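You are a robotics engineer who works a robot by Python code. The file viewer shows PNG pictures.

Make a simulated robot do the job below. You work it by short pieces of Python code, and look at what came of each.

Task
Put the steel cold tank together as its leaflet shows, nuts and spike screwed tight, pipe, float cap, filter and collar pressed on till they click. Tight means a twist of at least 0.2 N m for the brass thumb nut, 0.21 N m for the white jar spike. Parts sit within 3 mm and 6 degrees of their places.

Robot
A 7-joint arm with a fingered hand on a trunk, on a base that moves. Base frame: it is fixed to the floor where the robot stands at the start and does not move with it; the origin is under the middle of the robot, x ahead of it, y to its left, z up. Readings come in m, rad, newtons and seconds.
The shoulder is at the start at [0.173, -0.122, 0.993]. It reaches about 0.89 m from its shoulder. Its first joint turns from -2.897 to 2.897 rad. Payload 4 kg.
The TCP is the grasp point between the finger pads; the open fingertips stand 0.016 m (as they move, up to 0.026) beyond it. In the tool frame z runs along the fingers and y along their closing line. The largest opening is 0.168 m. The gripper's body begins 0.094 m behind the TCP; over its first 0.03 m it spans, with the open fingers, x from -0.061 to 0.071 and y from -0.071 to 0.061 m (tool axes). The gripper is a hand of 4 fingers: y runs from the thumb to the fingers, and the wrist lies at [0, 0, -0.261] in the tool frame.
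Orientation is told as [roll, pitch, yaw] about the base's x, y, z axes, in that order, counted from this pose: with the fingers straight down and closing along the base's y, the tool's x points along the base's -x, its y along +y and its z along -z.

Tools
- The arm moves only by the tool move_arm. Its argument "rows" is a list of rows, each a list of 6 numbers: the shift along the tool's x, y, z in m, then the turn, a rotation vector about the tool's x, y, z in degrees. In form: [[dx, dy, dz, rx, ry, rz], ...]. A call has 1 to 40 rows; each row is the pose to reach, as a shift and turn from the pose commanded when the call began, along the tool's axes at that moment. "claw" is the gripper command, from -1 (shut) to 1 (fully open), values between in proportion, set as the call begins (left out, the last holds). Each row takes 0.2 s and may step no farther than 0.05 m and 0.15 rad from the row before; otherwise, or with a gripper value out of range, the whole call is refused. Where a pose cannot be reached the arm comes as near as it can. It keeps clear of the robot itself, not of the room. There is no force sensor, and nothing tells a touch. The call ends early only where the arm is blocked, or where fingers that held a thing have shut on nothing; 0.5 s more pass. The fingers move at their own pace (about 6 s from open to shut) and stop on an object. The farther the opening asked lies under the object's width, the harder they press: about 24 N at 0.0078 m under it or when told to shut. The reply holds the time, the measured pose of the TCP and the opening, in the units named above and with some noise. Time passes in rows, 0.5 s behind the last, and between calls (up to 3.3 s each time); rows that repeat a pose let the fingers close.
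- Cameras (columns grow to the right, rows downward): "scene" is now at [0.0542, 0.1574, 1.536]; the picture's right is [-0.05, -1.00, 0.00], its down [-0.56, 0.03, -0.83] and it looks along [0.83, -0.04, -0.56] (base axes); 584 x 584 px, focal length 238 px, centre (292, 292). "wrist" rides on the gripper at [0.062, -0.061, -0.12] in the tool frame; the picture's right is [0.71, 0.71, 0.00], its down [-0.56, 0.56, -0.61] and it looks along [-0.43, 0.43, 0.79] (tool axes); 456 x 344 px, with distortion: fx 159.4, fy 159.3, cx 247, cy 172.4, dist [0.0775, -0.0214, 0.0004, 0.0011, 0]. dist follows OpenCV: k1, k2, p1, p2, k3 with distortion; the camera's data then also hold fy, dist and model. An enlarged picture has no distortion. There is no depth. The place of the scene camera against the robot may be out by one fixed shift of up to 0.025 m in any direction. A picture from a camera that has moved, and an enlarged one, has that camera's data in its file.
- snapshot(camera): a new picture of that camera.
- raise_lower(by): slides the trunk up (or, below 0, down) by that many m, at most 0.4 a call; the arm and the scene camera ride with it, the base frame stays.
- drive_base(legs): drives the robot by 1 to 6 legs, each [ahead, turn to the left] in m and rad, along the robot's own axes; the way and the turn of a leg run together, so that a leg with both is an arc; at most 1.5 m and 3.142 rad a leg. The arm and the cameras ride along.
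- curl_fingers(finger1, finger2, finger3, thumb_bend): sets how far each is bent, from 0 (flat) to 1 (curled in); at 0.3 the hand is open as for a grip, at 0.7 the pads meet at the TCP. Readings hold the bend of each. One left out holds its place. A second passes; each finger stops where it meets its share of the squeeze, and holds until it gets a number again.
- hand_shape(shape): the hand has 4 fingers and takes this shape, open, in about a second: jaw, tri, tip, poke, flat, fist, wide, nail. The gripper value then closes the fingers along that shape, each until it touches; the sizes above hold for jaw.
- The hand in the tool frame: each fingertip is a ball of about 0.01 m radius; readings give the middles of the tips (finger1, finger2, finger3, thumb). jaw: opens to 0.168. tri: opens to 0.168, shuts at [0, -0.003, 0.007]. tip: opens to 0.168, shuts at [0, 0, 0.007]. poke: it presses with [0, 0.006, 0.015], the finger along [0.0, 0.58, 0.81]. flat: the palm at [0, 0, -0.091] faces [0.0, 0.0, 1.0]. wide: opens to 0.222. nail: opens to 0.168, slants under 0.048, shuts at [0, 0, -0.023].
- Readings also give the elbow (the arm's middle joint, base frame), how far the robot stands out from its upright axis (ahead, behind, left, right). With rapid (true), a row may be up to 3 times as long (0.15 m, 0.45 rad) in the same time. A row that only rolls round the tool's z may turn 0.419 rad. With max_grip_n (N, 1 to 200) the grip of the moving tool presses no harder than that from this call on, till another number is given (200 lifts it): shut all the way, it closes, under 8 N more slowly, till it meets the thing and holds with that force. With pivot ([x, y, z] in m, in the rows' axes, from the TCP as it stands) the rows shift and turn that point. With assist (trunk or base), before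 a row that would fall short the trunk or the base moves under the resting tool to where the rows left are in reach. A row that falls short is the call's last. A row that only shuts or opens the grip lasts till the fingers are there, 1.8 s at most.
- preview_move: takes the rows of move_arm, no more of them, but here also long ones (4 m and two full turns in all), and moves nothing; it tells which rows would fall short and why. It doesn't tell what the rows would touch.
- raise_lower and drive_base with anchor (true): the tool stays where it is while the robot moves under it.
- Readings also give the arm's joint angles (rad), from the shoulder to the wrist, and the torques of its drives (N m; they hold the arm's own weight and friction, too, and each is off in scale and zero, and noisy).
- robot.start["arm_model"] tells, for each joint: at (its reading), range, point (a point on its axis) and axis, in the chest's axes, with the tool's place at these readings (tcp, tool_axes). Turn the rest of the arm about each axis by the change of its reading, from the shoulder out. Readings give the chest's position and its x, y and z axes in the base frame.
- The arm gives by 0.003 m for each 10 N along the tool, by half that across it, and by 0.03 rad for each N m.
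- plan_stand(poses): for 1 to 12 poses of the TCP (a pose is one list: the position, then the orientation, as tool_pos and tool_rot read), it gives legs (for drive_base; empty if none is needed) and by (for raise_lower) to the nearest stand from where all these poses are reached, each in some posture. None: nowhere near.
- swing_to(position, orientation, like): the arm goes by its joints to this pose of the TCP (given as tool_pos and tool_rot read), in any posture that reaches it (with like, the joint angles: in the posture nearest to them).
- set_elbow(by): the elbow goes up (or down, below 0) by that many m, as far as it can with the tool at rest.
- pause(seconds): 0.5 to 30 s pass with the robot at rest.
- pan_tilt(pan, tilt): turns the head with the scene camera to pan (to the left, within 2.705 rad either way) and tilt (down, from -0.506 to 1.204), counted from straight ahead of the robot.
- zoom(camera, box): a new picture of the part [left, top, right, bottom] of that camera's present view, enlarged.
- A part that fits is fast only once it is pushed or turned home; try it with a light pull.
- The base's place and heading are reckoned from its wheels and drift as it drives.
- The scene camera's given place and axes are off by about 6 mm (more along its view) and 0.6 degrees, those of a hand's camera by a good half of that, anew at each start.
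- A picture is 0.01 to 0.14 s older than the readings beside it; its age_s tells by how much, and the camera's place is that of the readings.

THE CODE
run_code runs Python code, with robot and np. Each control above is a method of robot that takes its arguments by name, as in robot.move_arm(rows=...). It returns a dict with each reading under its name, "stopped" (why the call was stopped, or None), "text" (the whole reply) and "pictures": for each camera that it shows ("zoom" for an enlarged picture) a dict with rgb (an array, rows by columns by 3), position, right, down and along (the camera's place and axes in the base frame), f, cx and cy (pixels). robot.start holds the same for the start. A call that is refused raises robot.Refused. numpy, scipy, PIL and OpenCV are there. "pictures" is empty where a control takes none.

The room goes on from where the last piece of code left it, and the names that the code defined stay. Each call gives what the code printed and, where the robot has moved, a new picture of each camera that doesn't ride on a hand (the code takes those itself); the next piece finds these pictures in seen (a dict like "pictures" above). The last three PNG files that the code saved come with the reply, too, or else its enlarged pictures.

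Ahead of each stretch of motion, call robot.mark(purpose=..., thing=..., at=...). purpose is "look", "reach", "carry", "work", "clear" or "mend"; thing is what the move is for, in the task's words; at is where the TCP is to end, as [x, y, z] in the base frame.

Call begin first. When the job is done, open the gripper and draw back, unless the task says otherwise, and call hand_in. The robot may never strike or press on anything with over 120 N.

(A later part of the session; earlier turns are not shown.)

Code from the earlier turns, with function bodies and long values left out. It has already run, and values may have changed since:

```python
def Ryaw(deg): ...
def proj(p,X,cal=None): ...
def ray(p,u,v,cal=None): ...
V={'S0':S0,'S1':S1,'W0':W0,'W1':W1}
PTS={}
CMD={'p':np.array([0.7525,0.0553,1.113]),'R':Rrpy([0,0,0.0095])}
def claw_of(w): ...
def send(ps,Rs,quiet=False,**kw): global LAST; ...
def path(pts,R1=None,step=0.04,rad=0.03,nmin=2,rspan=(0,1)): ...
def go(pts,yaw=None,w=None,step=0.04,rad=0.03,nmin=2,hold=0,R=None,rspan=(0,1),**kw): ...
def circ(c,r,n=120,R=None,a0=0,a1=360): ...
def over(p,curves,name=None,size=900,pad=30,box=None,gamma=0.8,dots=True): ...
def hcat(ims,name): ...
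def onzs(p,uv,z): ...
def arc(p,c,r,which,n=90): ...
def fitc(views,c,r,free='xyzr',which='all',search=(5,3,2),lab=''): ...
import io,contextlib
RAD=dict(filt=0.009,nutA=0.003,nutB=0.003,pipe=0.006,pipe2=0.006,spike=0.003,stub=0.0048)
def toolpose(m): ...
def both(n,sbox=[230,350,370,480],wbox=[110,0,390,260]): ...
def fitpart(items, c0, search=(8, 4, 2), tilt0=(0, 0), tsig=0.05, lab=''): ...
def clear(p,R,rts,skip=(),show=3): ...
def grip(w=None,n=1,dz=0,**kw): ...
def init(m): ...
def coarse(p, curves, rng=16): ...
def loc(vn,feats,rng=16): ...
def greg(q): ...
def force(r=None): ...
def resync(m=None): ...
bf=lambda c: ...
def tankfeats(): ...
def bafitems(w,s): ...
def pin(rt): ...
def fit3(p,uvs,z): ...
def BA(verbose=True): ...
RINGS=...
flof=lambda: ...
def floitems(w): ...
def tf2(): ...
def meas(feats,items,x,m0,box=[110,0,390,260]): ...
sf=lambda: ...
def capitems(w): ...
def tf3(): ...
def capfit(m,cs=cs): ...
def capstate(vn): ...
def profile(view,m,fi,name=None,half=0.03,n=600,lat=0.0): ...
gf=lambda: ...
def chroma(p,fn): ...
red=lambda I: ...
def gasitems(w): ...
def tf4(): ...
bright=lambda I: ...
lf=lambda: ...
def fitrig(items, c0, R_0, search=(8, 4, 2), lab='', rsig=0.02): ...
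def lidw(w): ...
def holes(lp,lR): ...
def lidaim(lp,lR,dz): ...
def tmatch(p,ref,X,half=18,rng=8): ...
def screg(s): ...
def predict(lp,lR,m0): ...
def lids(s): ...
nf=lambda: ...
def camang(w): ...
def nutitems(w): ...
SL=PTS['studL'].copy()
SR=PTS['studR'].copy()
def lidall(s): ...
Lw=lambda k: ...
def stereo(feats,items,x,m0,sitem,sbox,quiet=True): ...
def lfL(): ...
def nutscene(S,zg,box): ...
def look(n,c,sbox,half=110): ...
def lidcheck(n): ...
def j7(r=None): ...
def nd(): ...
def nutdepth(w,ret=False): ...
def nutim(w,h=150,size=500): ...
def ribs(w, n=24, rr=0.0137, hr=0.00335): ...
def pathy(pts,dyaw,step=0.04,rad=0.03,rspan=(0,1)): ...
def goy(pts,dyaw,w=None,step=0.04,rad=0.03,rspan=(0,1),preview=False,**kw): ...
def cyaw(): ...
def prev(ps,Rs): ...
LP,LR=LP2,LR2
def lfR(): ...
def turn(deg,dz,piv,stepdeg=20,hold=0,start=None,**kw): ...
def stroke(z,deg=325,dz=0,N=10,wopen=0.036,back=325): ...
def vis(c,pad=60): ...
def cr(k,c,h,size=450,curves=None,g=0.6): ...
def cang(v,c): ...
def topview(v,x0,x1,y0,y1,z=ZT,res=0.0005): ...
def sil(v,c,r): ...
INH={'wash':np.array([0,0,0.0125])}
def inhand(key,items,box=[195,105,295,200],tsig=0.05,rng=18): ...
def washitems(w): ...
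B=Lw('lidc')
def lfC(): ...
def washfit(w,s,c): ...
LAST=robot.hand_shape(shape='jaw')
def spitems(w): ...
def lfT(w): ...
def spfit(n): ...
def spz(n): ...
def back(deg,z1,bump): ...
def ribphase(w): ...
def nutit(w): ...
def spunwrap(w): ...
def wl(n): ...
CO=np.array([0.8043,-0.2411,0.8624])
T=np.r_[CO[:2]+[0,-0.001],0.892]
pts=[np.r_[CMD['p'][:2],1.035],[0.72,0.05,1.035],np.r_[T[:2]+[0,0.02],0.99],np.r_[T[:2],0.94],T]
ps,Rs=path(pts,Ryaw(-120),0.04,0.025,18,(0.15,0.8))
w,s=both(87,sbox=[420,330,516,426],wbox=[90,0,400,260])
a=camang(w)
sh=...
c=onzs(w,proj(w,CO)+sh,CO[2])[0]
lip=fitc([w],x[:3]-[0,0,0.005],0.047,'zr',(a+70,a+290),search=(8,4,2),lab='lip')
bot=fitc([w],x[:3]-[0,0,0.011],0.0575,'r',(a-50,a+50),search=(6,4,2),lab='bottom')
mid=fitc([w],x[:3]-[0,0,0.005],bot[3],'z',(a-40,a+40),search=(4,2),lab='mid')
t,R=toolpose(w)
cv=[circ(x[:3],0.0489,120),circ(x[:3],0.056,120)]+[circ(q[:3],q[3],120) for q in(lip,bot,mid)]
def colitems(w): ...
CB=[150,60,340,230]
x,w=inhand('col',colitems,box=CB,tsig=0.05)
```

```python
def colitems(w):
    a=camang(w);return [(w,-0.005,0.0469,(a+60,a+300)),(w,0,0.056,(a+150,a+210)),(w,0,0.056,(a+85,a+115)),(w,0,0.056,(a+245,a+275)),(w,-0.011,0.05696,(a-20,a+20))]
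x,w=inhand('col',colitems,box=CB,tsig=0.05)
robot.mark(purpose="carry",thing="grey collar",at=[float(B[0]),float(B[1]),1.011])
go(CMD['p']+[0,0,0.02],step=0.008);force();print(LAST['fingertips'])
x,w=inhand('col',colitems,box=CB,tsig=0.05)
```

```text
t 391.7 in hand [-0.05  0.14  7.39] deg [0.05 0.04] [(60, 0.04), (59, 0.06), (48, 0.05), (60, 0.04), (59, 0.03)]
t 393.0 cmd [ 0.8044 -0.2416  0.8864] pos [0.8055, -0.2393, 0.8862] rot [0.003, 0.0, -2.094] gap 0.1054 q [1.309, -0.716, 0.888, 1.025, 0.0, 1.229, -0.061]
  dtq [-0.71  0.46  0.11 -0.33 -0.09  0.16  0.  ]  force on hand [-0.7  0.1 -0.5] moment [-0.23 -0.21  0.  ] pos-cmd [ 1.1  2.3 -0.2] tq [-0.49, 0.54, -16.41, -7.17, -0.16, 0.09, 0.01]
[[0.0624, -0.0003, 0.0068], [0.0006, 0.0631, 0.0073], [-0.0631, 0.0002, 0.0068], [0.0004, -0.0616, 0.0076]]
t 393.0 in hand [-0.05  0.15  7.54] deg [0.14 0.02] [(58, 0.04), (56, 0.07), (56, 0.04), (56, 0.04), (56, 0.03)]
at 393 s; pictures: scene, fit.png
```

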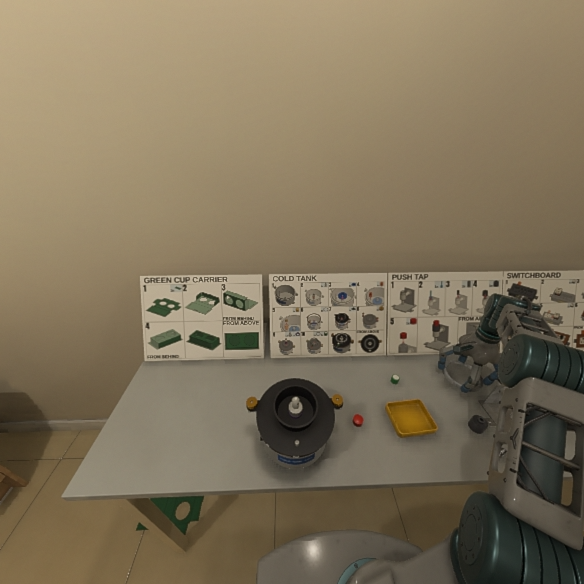

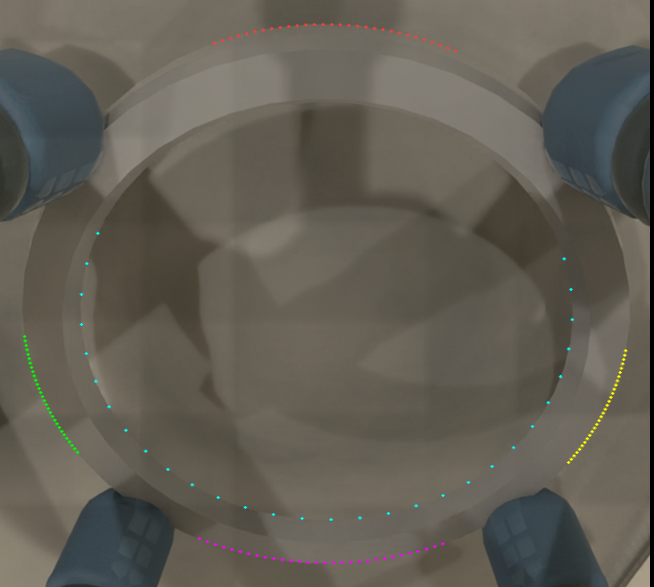

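```python
T=np.r_[B[:2]+[-0.0006,-0.0012],1.0195]
pts=[np.r_[CMD['p'][:2],0.98],[0.72,0.08,1.058],np.r_[T[:2],1.058],T]
go(pts,yaw=-143,rspan=(0.25,0.85),rad=0.025);force();print(LAST['fingertips'])
w,s=both(88,sbox=[220,350,370,480]);screg(s);init(w);print(toolpose(w)[0])
t,R=toolpose(w);c=t+R@INH['col']
cv=[circ(Lw('cupi'),RAD['cupi'],72),circ(Lw('vent'),0.004,20),circ(LP,RAD['plate'],72),circ(SR,0.002,20),circ(SL,0.002,20),circ(c,0.056,72)]
hcat([over(w,cv,None,900,box=[0,0,w['rgb'].shape[1],w['rgb'].shape[0]],gamma=0.6),cr(s,B,190,700,curves=cv)],'a.png')
```

```text
t 397.4 cmd [0.6507 0.3154 1.0195] pos [0.6512, 0.3189, 1.0205] rot [0.001, 0.002, -2.495] gap 0.1053 q [1.026, -1.862, 0.086, 1.78, -0.002, 1.272, 1.773]
  dtq [ 0.34  0.43 -0.14 -0.35 -0.11 -0.09  0.02]  force on hand [-0.4  0.2 -0.5] moment [-0.26 -0.21  0.01] pos-cmd [0.5 3.5 1. ] tq [0.56, 0.51, -9.2, -7.25, -0.18, -0.17, 0.03]
[[0.0624, -0.0003, 0.0068], [0.0006, 0.0631, 0.0073], [-0.0631, 0.0002, 0.0068], [0.0004, -0.0616, 0.0076]]
scene shift [[0.18, -0.33], [0.09, -0.38], [0.05, -0.45], [1.15, 0.16]]
[0.65208164 0.31809346 1.0207697 ]
at 397 s; pictures: scene, a.png
```

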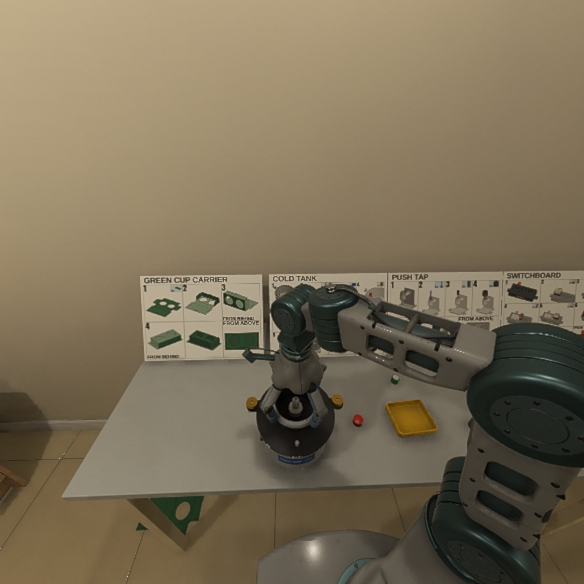

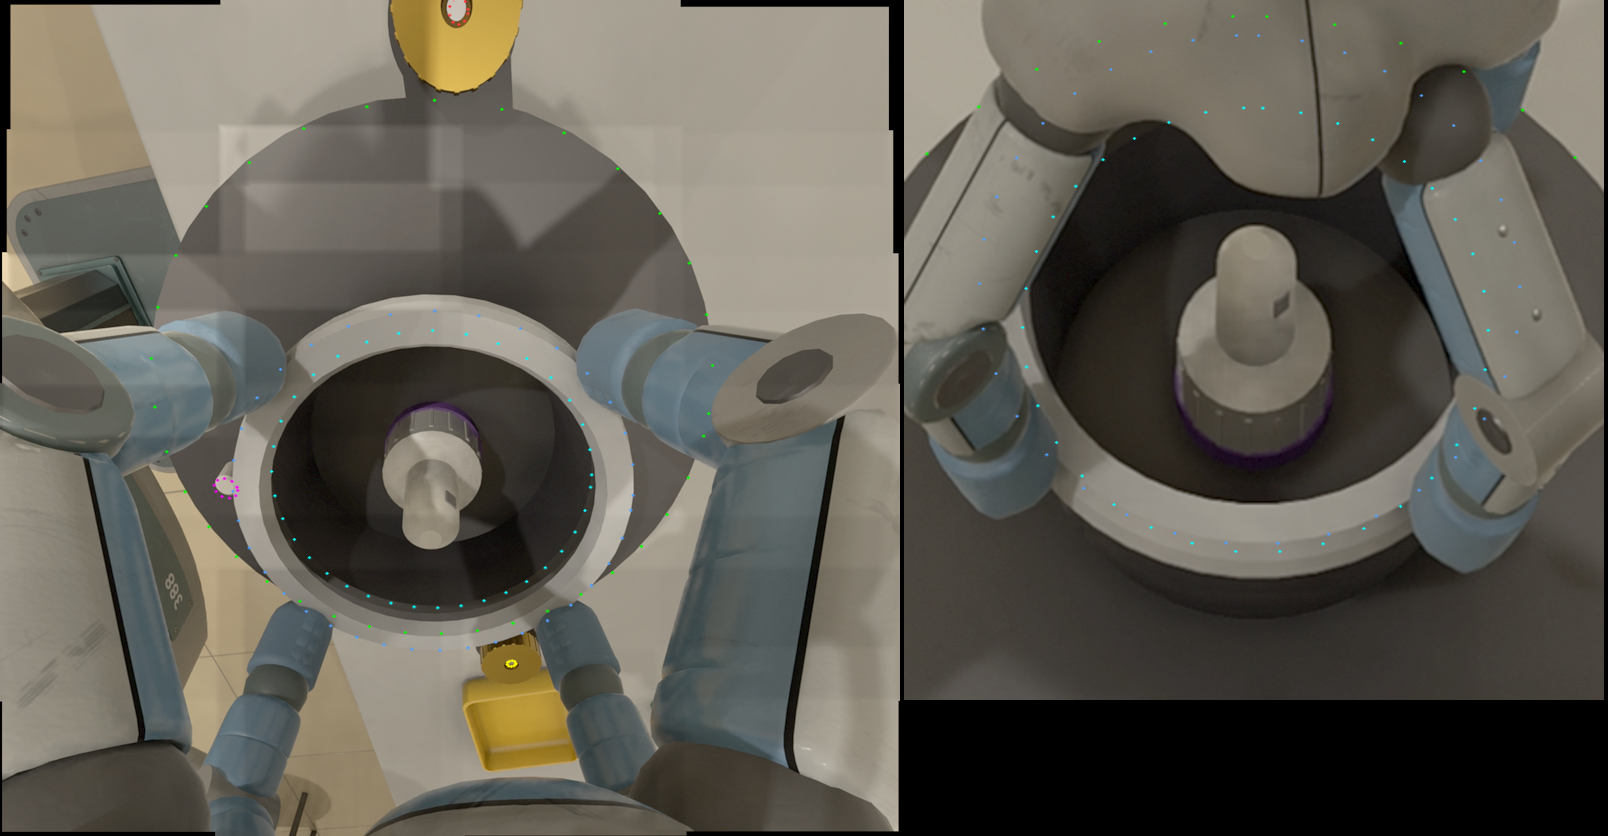

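```python
SE=np.r_[B[:2],0.98845]
def lfK(w):
    a=camang(w);return [(SE,0.016,(a-120,a+120)),(LP,RAD['plate'],(20,62)),(LP,RAD['plate'],(95,140)),(np.r_[SR[:2],0.9813],0.0032,'all')]
def colfit(n):
    w,s=V['W%d'%n],V['S%d'%n];init(w);loc('W%d'%n,lfK(w));t,R=toolpose(w);c=t+R@INH['col'];b=cang(s,c);a=camang(w)
    it=[(w,-0.005,0.0469,(a+60,a+300)),(w,0,0.056,(a+90,a+115)),(w,0,0.056,(a+245,a+270)),(w,-0.011,0.05696,(a-20,a+20))]
    with contextlib.redirect_stdout(io.StringIO()): sh=coarse(w,[arc(w,c+[0,0,dz],r,wh,30) for _,dz,r,wh in it],12)
    o,d=ray(w,*(proj(w,c)+sh));c=o+d*np.dot(c-o,d)
    x=fitpart(it+[(s,-0.011,0.05696,(b-35,b+35)),(s,0,0.056,(b-35,b+35))],c,search=(6,4,2),tsig=0.05)
    print('offset to seat',((x[:3]-Lw('cupi')-[0,0,0.005])*1000).round(2),'in hand',(R.T@(x[:3]-t)*1000).round(2));INH['col']=R.T@(x[:3]-t);return x
x=colfit(88)
```

```text
W88 d [ 1.43  1.84  1.74  2.67 -0.52  1.01] [(60, 0.04), (60, 0.06), (60, 0.05), (60, 0.14)]
 pos [ 652.15  317.08 1013.69] tilt deg [-0.   -0.29] [(60, 0.04), (60, 0.04), (60, 0.04), (60, 0.03), (59, 0.08), (59, 0.09)]
offset to seat [ 0.84  0.51 11.  ] in hand [-0.1   0.13  7.56]
at 397 s; pictures: fit.png
```

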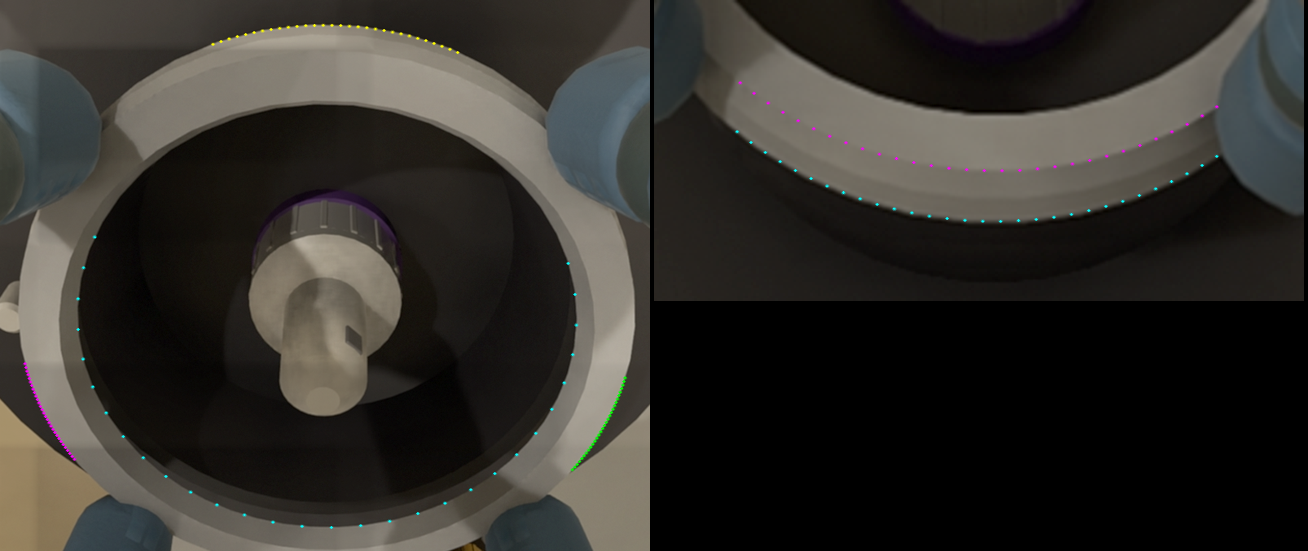

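```python
p0=CMD['p'].copy()
go([p0+[-0.0006,-0.0004,-0.003],p0+[-0.0006,-0.0004,-0.008]],step=0.004,rad=0.001);force();print()
w,s=both(89,sbox=[220,350,370,480]);screg(s);x=colfit(89)
```

```text
t 398.4 cmd [0.6501 0.315  1.0115] pos [0.6511, 0.316, 1.0131] rot [-0.001, 0.002, -2.495] gap 0.1053 q [1.031, -1.866, 0.094, 1.801, -0.005, 1.244, 1.773]
  dtq [ 0.35 -0.09 -0.03  0.    0.16 -0.22 -0.05]  force on hand [-0.7  0.4  0.6] moment [-0.04  0.2  -0.04] pos-cmd [1.  1.  1.6] tq [0.57, -0.01, -9.14, -6.86, 0.08, -0.3, -0.04]

scene shift [[-0.18, -0.2], [-0.25, -0.2], [-0.24, -0.16], [0.78, 0.21]]
W89 d [ 1.87  1.7   1.01  4.12 -0.37  0.72] [(60, 0.04), (60, 0.06), (60, 0.05), (60, 0.15)]
 pos [ 651.86  316.59 1004.94] tilt deg [-0.15 -0.35] [(60, 0.05), (60, 0.05), (60, 0.0), (60, 0.03), (60, 0.09), (59, 0.09)]
offset to seat [0.54 0.02 2.26] in hand [-0.18  0.02  7.57]
at 398 s; pictures: scene, fit.png
```

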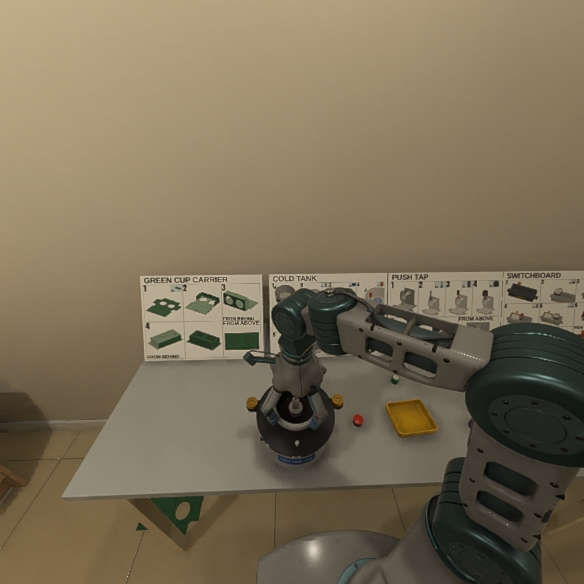

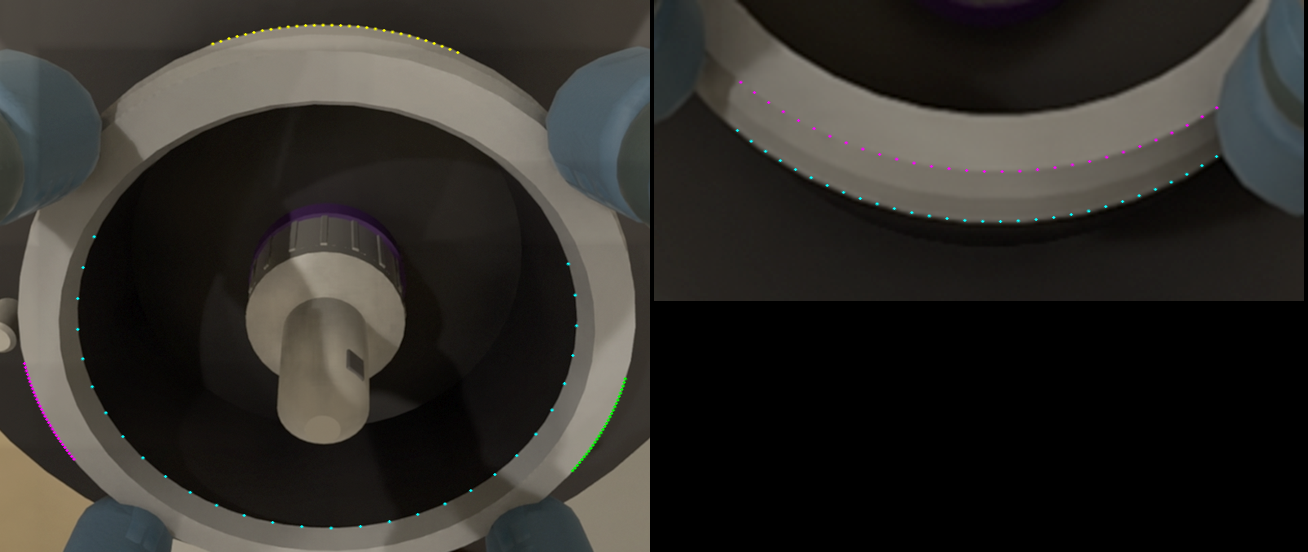

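```python
robot.mark(purpose="work",thing="grey collar",at=[float(B[0]),float(B[1]),1.009])
go(CMD['p']+[-0.0004,0,-0.0035],step=0.003,max_grip_n=200);force();print()
w,s=both(90,sbox=[220,350,370,480]);screg(s);x=colfit(90)
go(CMD['p']+[0,0,-0.007],step=0.003);force();print()
w,s=both(91,sbox=[220,350,370,480]);screg(s);x=colfit(91)
```

```text
t 399.1 cmd [0.6497 0.315  1.008 ] pos [0.6491, 0.3169, 1.0104] rot [-0.001, 0.004, -2.493] gap 0.103 q [1.033, -1.869, 0.094, 1.808, -0.002, 1.236, 1.772]
  dtq [ 0.07  0.24  1.38  1.24  0.25 -0.2   0.03]  force on hand [-1.   0.2  4.6] moment [0.05 0.14 0.04] pos-cmd [-0.6  1.9  2.4] tq [0.29, 0.32, -7.73, -5.62, 0.17, -0.28, 0.04]

scene shift [[-0.24, -0.21], [-0.09, -0.21], [-0.37, -0.24], [0.06, -0.2]]
W90 d [ 1.7   1.96  2.83  4.25 -1.3   1.77] [(60, 0.04), (60, 0.06), (60, 0.05), (60, 0.15)]
 pos [ 651.26  316.72 1002.91] tilt deg [-0.19 -0.15] [(60, 0.05), (60, 0.04), (60, 0.02), (60, 0.06), (59, 0.09), (59, 0.08)]
offset to seat [-0.06  0.15  0.22] in hand [-0.29  0.1   7.92]
t 400.1 cmd [0.6497 0.315  1.001 ] pos [0.6495, 0.318, 1.0095] rot [0.0, 0.005, -2.494] gap 0.1033 q [1.031, -1.869, 0.096, 1.812, 0.002, 1.23, 1.77]
  dtq [-0.62 -0.24  6.62  5.89 -0.09 -0.62  0.07]  force on hand [ 0.1 -1.6 21.5] moment [-0.2   0.24  0.07] pos-cmd [-0.2  3.   8.5] tq [-0.4, -0.16, -2.5, -0.96, -0.16, -0.7, 0.08]

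scene shift [[0.03, -0.29], [-0.01, -0.26], [0.01, -0.25], [0.4, -0.22]]
W91 d [ 1.61  2.07  8.64  4.27 -3.12  1.76] [(60, 0.04), (60, 0.05), (60, 0.05), (60, 0.15)]
 pos [ 651.24  316.72 1002.88] tilt deg [-0.22 -0.15] [(60, 0.05), (60, 0.04), (60, 0.02), (60, 0.04), (59, 0.09), (59, 0.09)]
offset to seat [-0.07  0.15  0.2 ] in hand [-0.31  0.22  6.75]
at 400 s; pictures: scene, fit.png
```

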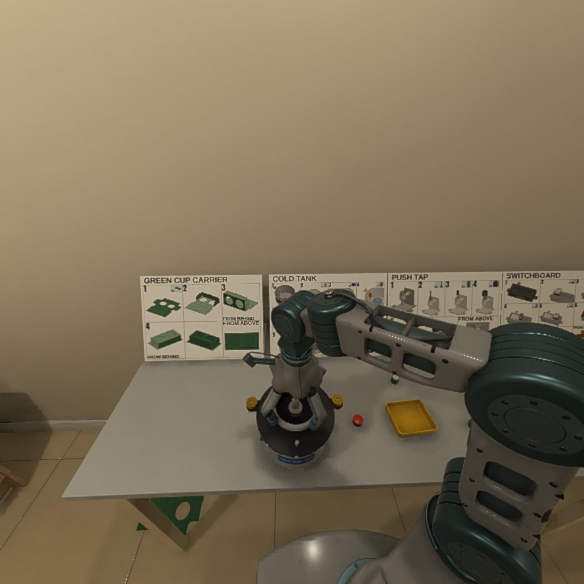

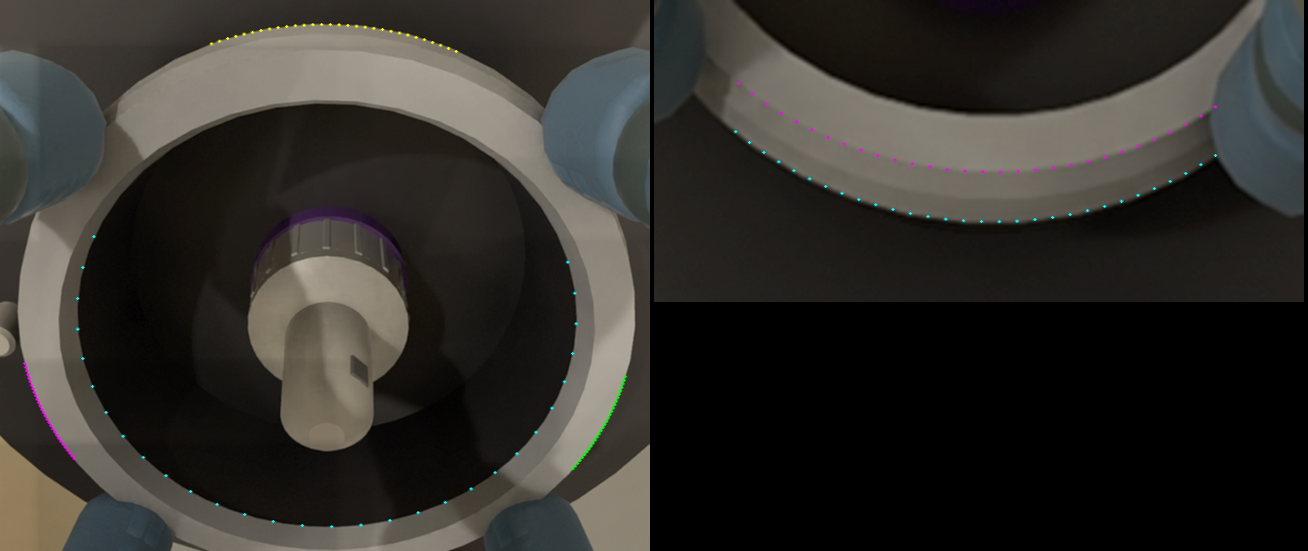

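```python
go(np.r_[CMD['p'][:2],1.0102],step=0.004);F=force();print()
w,s=both(92,sbox=[220,350,370,480]);screg(s);x=colfit(92)
```

```text
t 401.2 cmd [0.6497 0.315  1.0102] pos [0.6507, 0.3179, 1.0106] rot [0.0, 0.003, -2.494] gap 0.1028 q [1.03, -1.868, 0.089, 1.812, 0.0, 1.237, 1.772]
  dtq [-0.33  0.36  0.48  0.3  -0.2   0.4   0.05]  force on hand [ 0.8 -0.2  0.2] moment [ 0.04 -0.36  0.05] pos-cmd [1.  2.9 0.4] tq [-0.11, 0.44, -8.57, -6.56, -0.27, 0.32, 0.06]

scene shift [[0.02, -0.18], [-0.0, -0.13], [0.11, 0.05], [-0.24, -0.43]]
W92 d [ 1.5   1.86  1.15  4.61 -2.19  1.88] [(60, 0.04), (60, 0.06), (60, 0.05), (60, 0.15)]
 pos [ 651.23  316.72 1002.91] tilt deg [-0.23 -0.14] [(60, 0.05), (60, 0.04), (60, 0.0), (60, 0.04), (60, 0.09), (58, 0.09)]
offset to seat [-0.08  0.15  0.22] in hand [-0.11  0.13  8.44]
at 401 s; pictures: scene, fit.png
```

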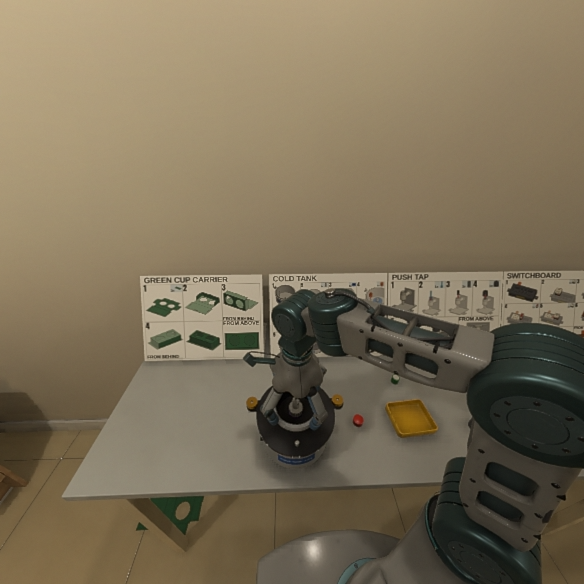

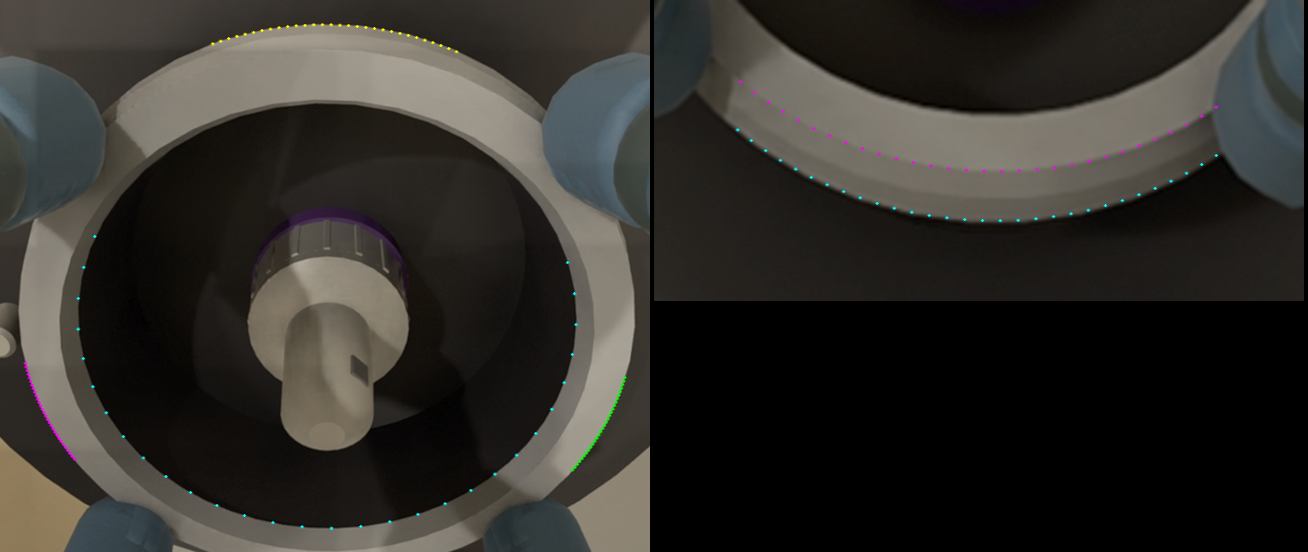

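```python
go(CMD['p']+[0,0,0.0013],nmin=1);F=force();print()
w,s=both(93,sbox=[220,350,370,480]);screg(s);x=colfit(93)
```

```text
t 401.9 cmd [0.6497 0.315  1.0115] pos [0.6491, 0.3168, 1.0166] rot [0.0, 0.005, -2.494] gap 0.0865 q [1.025, -1.866, 0.082, 1.803, 0.002, 1.251, 1.772]
  dtq [-0.19 -0.81  3.5   3.03 -0.2  -0.59  0.06]  force on hand [ 0.8 -1.6 12. ] moment [-0.29  0.27  0.06] pos-cmd [-0.6  1.8  5.1] tq [0.03, -0.73, -5.49, -3.85, -0.27, -0.67, 0.07]

scene shift [[-0.09, -0.42], [-0.25, -0.4], [-0.45, -0.35], [-0.13, -0.39]]
W93 d [ 1.07  1.7   5.46  4.99 -3.17  2.93] [(60, 0.04), (60, 0.06), (59, 0.05), (60, 0.14)]
 pos [ 651.26  316.76 1002.92] tilt deg [-0.19 -0.12] [(53, 0.04), (60, 0.04), (60, 0.01), (60, 0.04), (60, 0.1), (56, 0.07)]
offset to seat [-0.06  0.19  0.24] in hand [ 0.34  0.25 14.03]
at 402 s; pictures: scene, fit.png
```

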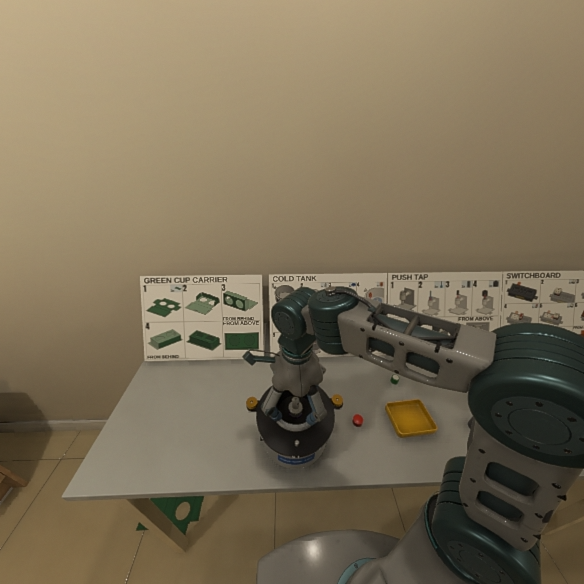

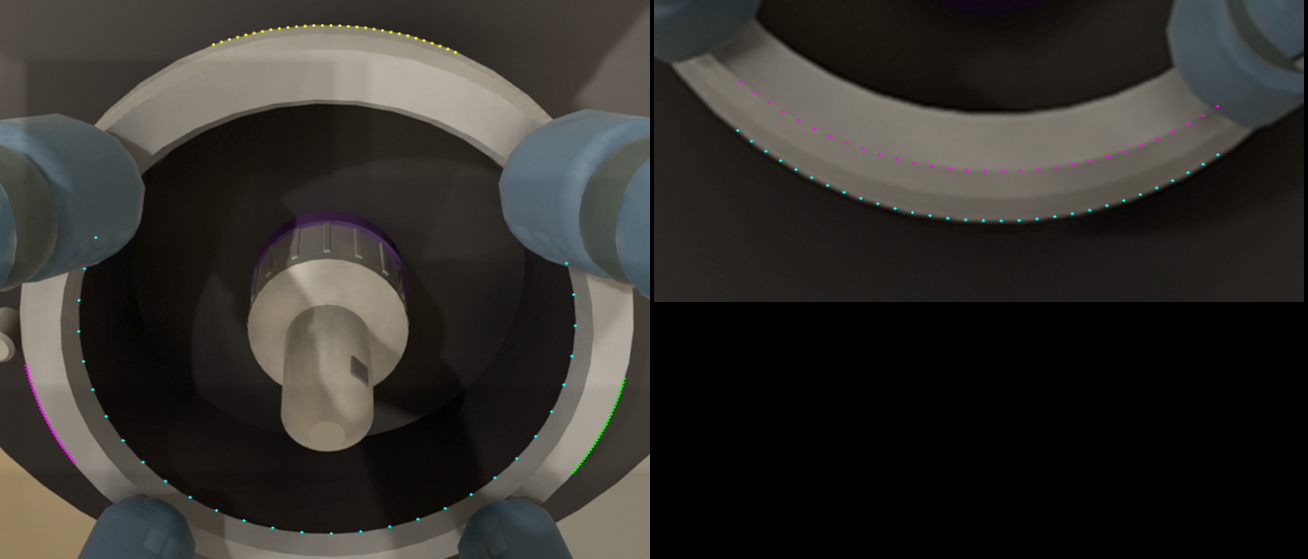

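```python
print(LAST['fingertips'])
go(CMD['p']+[0,0,-0.009],step=0.003,w=0.088);F=force();print(LAST['fingertips'])
w,s=both(94,sbox=[220,350,370,480]);screg(s);x=colfit(94)
```

```text
[[0.0521, -0.0004, 0.0059], [-0.0002, 0.0529, 0.0053], [-0.0521, 0.0002, 0.0059], [0.0002, -0.0521, 0.0059]]
t 403.6 cmd [0.6497 0.315  1.0025] pos [0.649, 0.3169, 1.0164] rot [0.001, 0.008, -2.494] gap 0.0871 q [1.023, -1.864, 0.084, 1.803, 0.003, 1.248, 1.77]
  dtq [-0.97 -0.76 10.72  9.96 -0.31 -0.7   0.1 ]  force on hand [ 1.6 -2.3 34.9] moment [-0.38  0.41  0.1 ] pos-cmd [-0.7  1.9 13.9] tq [-0.75, -0.68, 1.71, 3.08, -0.38, -0.78, 0.11]
[[0.0531, -0.0002, 0.0074], [0.0006, 0.0543, 0.0058], [-0.0529, 0.0004, 0.0051], [0.0002, -0.0521, 0.0059]]
scene shift [[-0.39, -0.2], [-0.23, -0.18], [0.16, -0.27], [0.47, -0.04]]
W94 d [ 0.94  1.83 14.33  6.56 -6.34  2.62] [(60, 0.04), (60, 0.06), (60, 0.04), (60, 0.12)]
 pos [ 651.22  316.75 1002.89] tilt deg [-0.26 -0.13] [(59, 0.05), (60, 0.04), (60, 0.0), (60, 0.03), (60, 0.09), (59, 0.08)]
offset to seat [-0.09  0.18  0.2 ] in hand [ 0.28  0.41 13.95]
at 404 s; pictures: scene, fit.png
```

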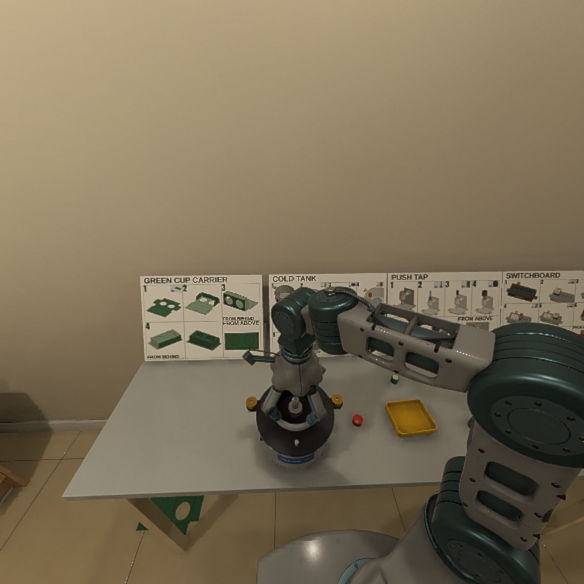

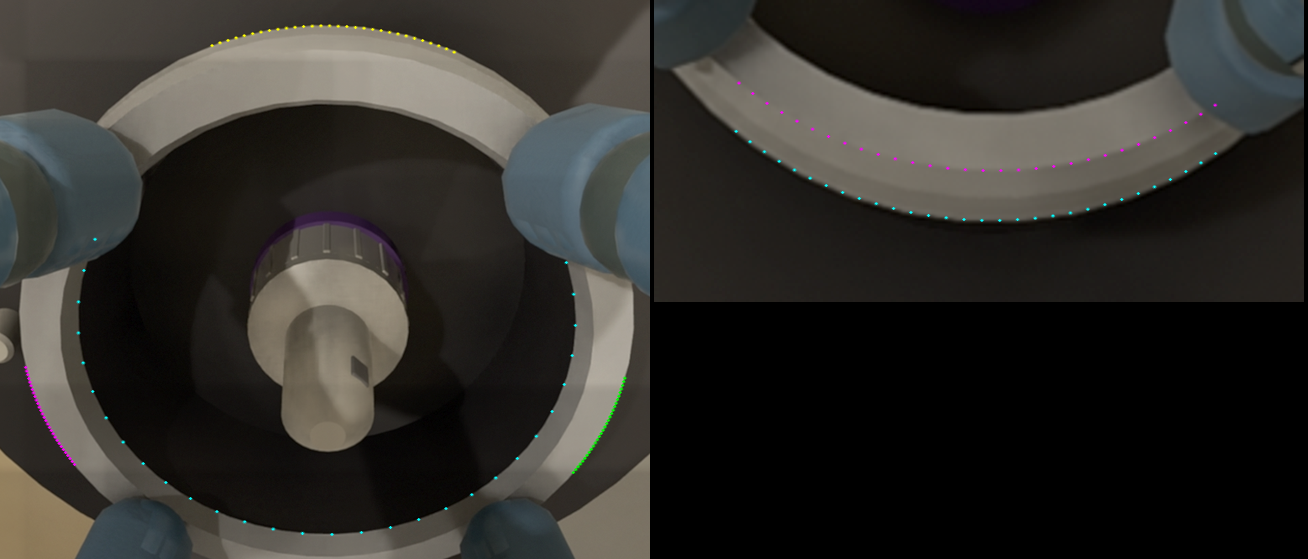

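```python
P=CMD['p'][:2].copy()
send([np.r_[P,z] for z in (1.010,1.018,1.020,1.020,1.019,1.018,1.016,1.012,1.006,1.0015)],[CMD['R']]*10,claw=claw_of(0.119));force();print(LAST['fingertips'])
grip(None,1,0,max_grip_n=9);F0=force();print(LAST['fingertips'])
INH['col']=np.array([0,0,0.0])
w,s=both(95,sbox=[220,350,370,480]);screg(s);x=colfit(95)
```

```text
t 405.9 cmd [0.6497 0.315  1.0015] pos [0.6505, 0.318, 1.003] rot [-0.001, 0.002, -2.496] gap 0.1185 q [1.025, -1.861, 0.094, 1.836, -0.002, 1.21, 1.773]
  dtq [ 0.1   0.03  0.42  0.01 -0.13 -0.11 -0.03]  force on hand [-0.2 -0.3  1. ] moment [-0.13 -0.13 -0.03] pos-cmd [0.8 3.  1.5] tq [0.32, 0.11, -8.64, -6.8, -0.21, -0.18, -0.02]
[[0.0689, 0.0, 0.006], [0.0, 0.0702, 0.0073], [-0.0685, 0.0003, 0.0074], [-0.0007, -0.0695, 0.0059]]
t 407.2 cmd [0.6497 0.315  1.0015] pos [0.6506, 0.3185, 1.0027] rot [0.001, 0.004, -2.495] gap 0.1063 q [1.025, -1.862, 0.094, 1.836, 0.0, 1.208, 1.772]
  dtq [-0.42 -0.01  0.25  0.06  0.15 -0.04  0.03]  force on hand [-0.5 -0.6  0.5] moment [0.27 0.05 0.04] pos-cmd [0.9 3.5 1.2] tq [-0.2, 0.07, -8.82, -6.76, 0.08, -0.12, 0.04]
[[0.0639, 0.0003, 0.0057], [-0.0005, 0.0634, 0.0078], [-0.0644, 0.0005, 0.0077], [0.0001, -0.0623, 0.006]]
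scene shift [[0.14, -0.28], [0.06, -0.25], [0.05, -0.12], [-0.48, -0.29]]
W95 d [ 1.54  1.56  1.22  3.86 -1.27  2.27] [(59, 0.04), (58, 0.07), (60, 0.05), (60, 0.14)]
 pos [ 651.25  316.72 1002.88] tilt deg [-0.19 -0.14] [(60, 0.06), (60, 0.04), (60, 0.0), (60, 0.04), (60, 0.08), (59, 0.09)]
offset to seat [-0.06  0.15  0.19] in hand [ 0.1  -0.15 -0.16]
at 407 s; pictures: scene, fit.png
```

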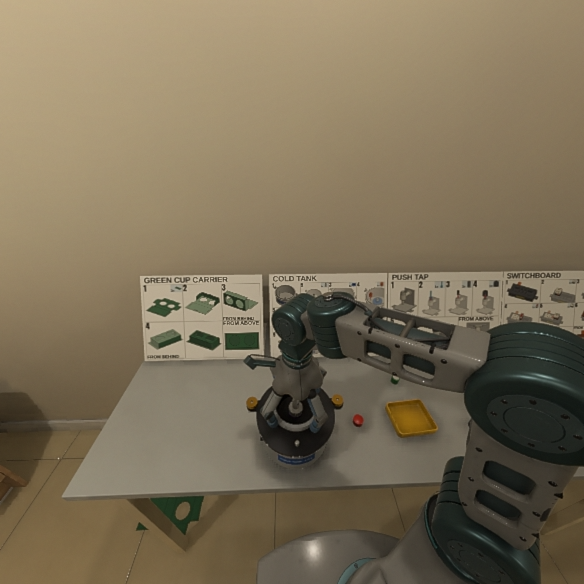

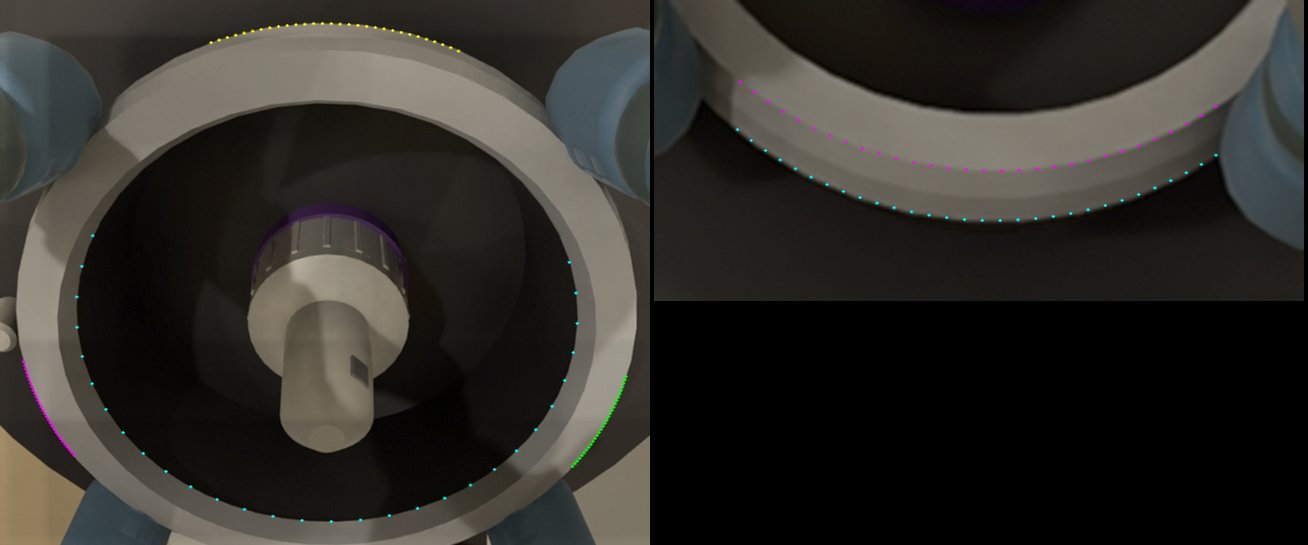

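```python
go(CMD['p']+[0,0,0.0015],nmin=1);F=force();print()
w,s=both(96,sbox=[220,350,370,480]);screg(s);x=colfit(96)
```

```text
t 407.6 cmd [0.6497 0.315  1.003 ] pos [0.6504, 0.3185, 1.0029] rot [-0.001, 0.004, -2.495] gap 0.1066 q [1.023, -1.862, 0.093, 1.838, 0.0, 1.208, 1.773]
  dtq [ 0.12 -0.74 -0.65 -0.15 -0.19  0.23  0.1 ]  force on hand [ 2.3  0.  -1.7] moment [-0.12  0.12  0.1 ] pos-cmd [ 0.7  3.5 -0.1] tq [0.34, -0.66, -9.7, -6.96, -0.26, 0.15, 0.11]

scene shift [[-0.1, -0.48], [-0.05, -0.46], [0.18, -0.36], [0.43, 0.11]]
W96 d [ 1.48  1.6  -0.06  3.94 -1.05  2.12] [(60, 0.04), (59, 0.07), (59, 0.05), (60, 0.15)]
 pos [ 651.26  316.73 1002.88] tilt deg [-0.17 -0.12] [(60, 0.05), (60, 0.04), (60, 0.0), (60, 0.03), (60, 0.09), (59, 0.08)]
offset to seat [-0.05  0.16  0.19] in hand [ 0.13 -0.09  0.06]
at 408 s; pictures: scene, fit.png
```

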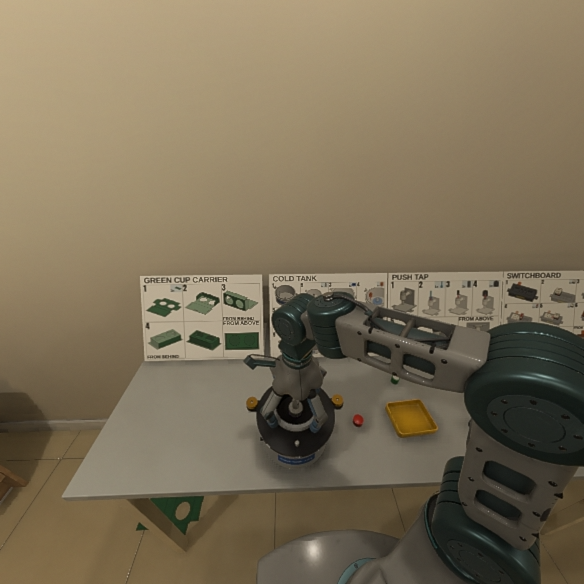

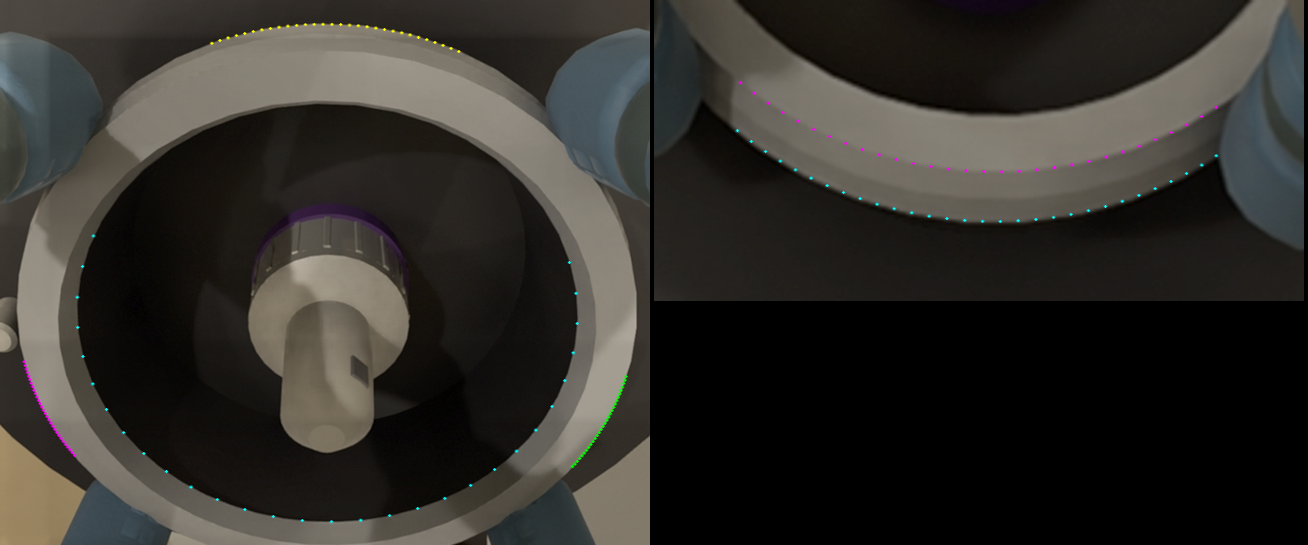

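```python
go(CMD['p']+[0,0,0.0007],nmin=1);F=force();print()
w,s=both(97,sbox=[220,350,370,480]);screg(s);x=colfit(97)
RINGS['collar']=(B[:2].copy(),0.047,0.057,0.9918,1.0029)
VT=Lw('vent');print(VT)
for y in(45,40,35):
    for z in(0.990,0.986):
        print(y,z,[clear(np.r_[VT[:2],z],Ryaw(y),rt,skip=('wall','gasket','flange','lid'),show=1) for rt in(0.019,0.023,0.025)])
FT=PTS['filt']
cv=[circ(FT,0.009,40),circ(FT-[0,0,0.001],0.012,40),circ(np.r_[FT[:2],0.851],0.012,40)]
hcat([cr('S65',FT-[0,0,0.01],45,500,curves=cv),cr('W72',FT-[0,0,0.01],130,500,curves=cv),cr('W69',VT,90,500,curves=[circ(VT,0.004,30),circ(VT-[0,0,0.001],0.0045,30),circ(VT-[0,0,0.0105],0.0045,30)])],'a.png')
```

```text
t 408.0 cmd [0.6497 0.315  1.0037] pos [0.6503, 0.3185, 1.0031] rot [-0.001, 0.004, -2.495] gap 0.1067 q [1.023, -1.862, 0.091, 1.838, 0.0, 1.21, 1.773]
  dtq [-0.84 -0.43 -1.41 -1.14 -0.33  0.71  0.09]  force on hand [ 2.5 -0.9 -6. ] moment [ 0.3  -0.27  0.09] pos-cmd [ 0.6  3.5 -0.6] tq [-0.62, -0.35, -10.44, -7.96, -0.4, 0.63, 0.1]

scene shift [[0.03, -0.2], [-0.06, -0.22], [-0.14, -0.16], [-0.08, -0.2]]
W97 d [ 1.28  1.61 -0.67  4.3  -1.32  2.26] [(60, 0.04), (60, 0.07), (60, 0.05), (60, 0.15)]
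 pos [ 651.26  316.73 1002.88] tilt deg [-0.17 -0.13] [(60, 0.05), (60, 0.04), (60, 0.0), (60, 0.03), (58, 0.08), (60, 0.09)]
offset to seat [-0.06  0.15  0.2 ] in hand [0.28 0.05 0.15]
[0.57788 0.3172  0.978  ]
45 0.99 [{'collar': -11.4}, {'collar': -12.3}, {'collar': -12.5}]
45 0.986 [{'collar': -12.3}, {'collar': -13.2}, {'collar': -13.3}]
40 0.99 [{'collar': -12.5}, {'collar': -13.9}, {'collar': -14.7}]
40 0.986 [{'collar': -13.4}, {'collar': -15.0}, {'collar': -14.6}]
35 0.99 [{'collar': -14.3}, {'collar': -13.7}, {'collar': -12.7}]
35 0.986 [{'collar': -14.7}, {'cup': -12.7}, {'cup': -12.7}]
at 408 s; pictures: scene, fit.png, a.png
```

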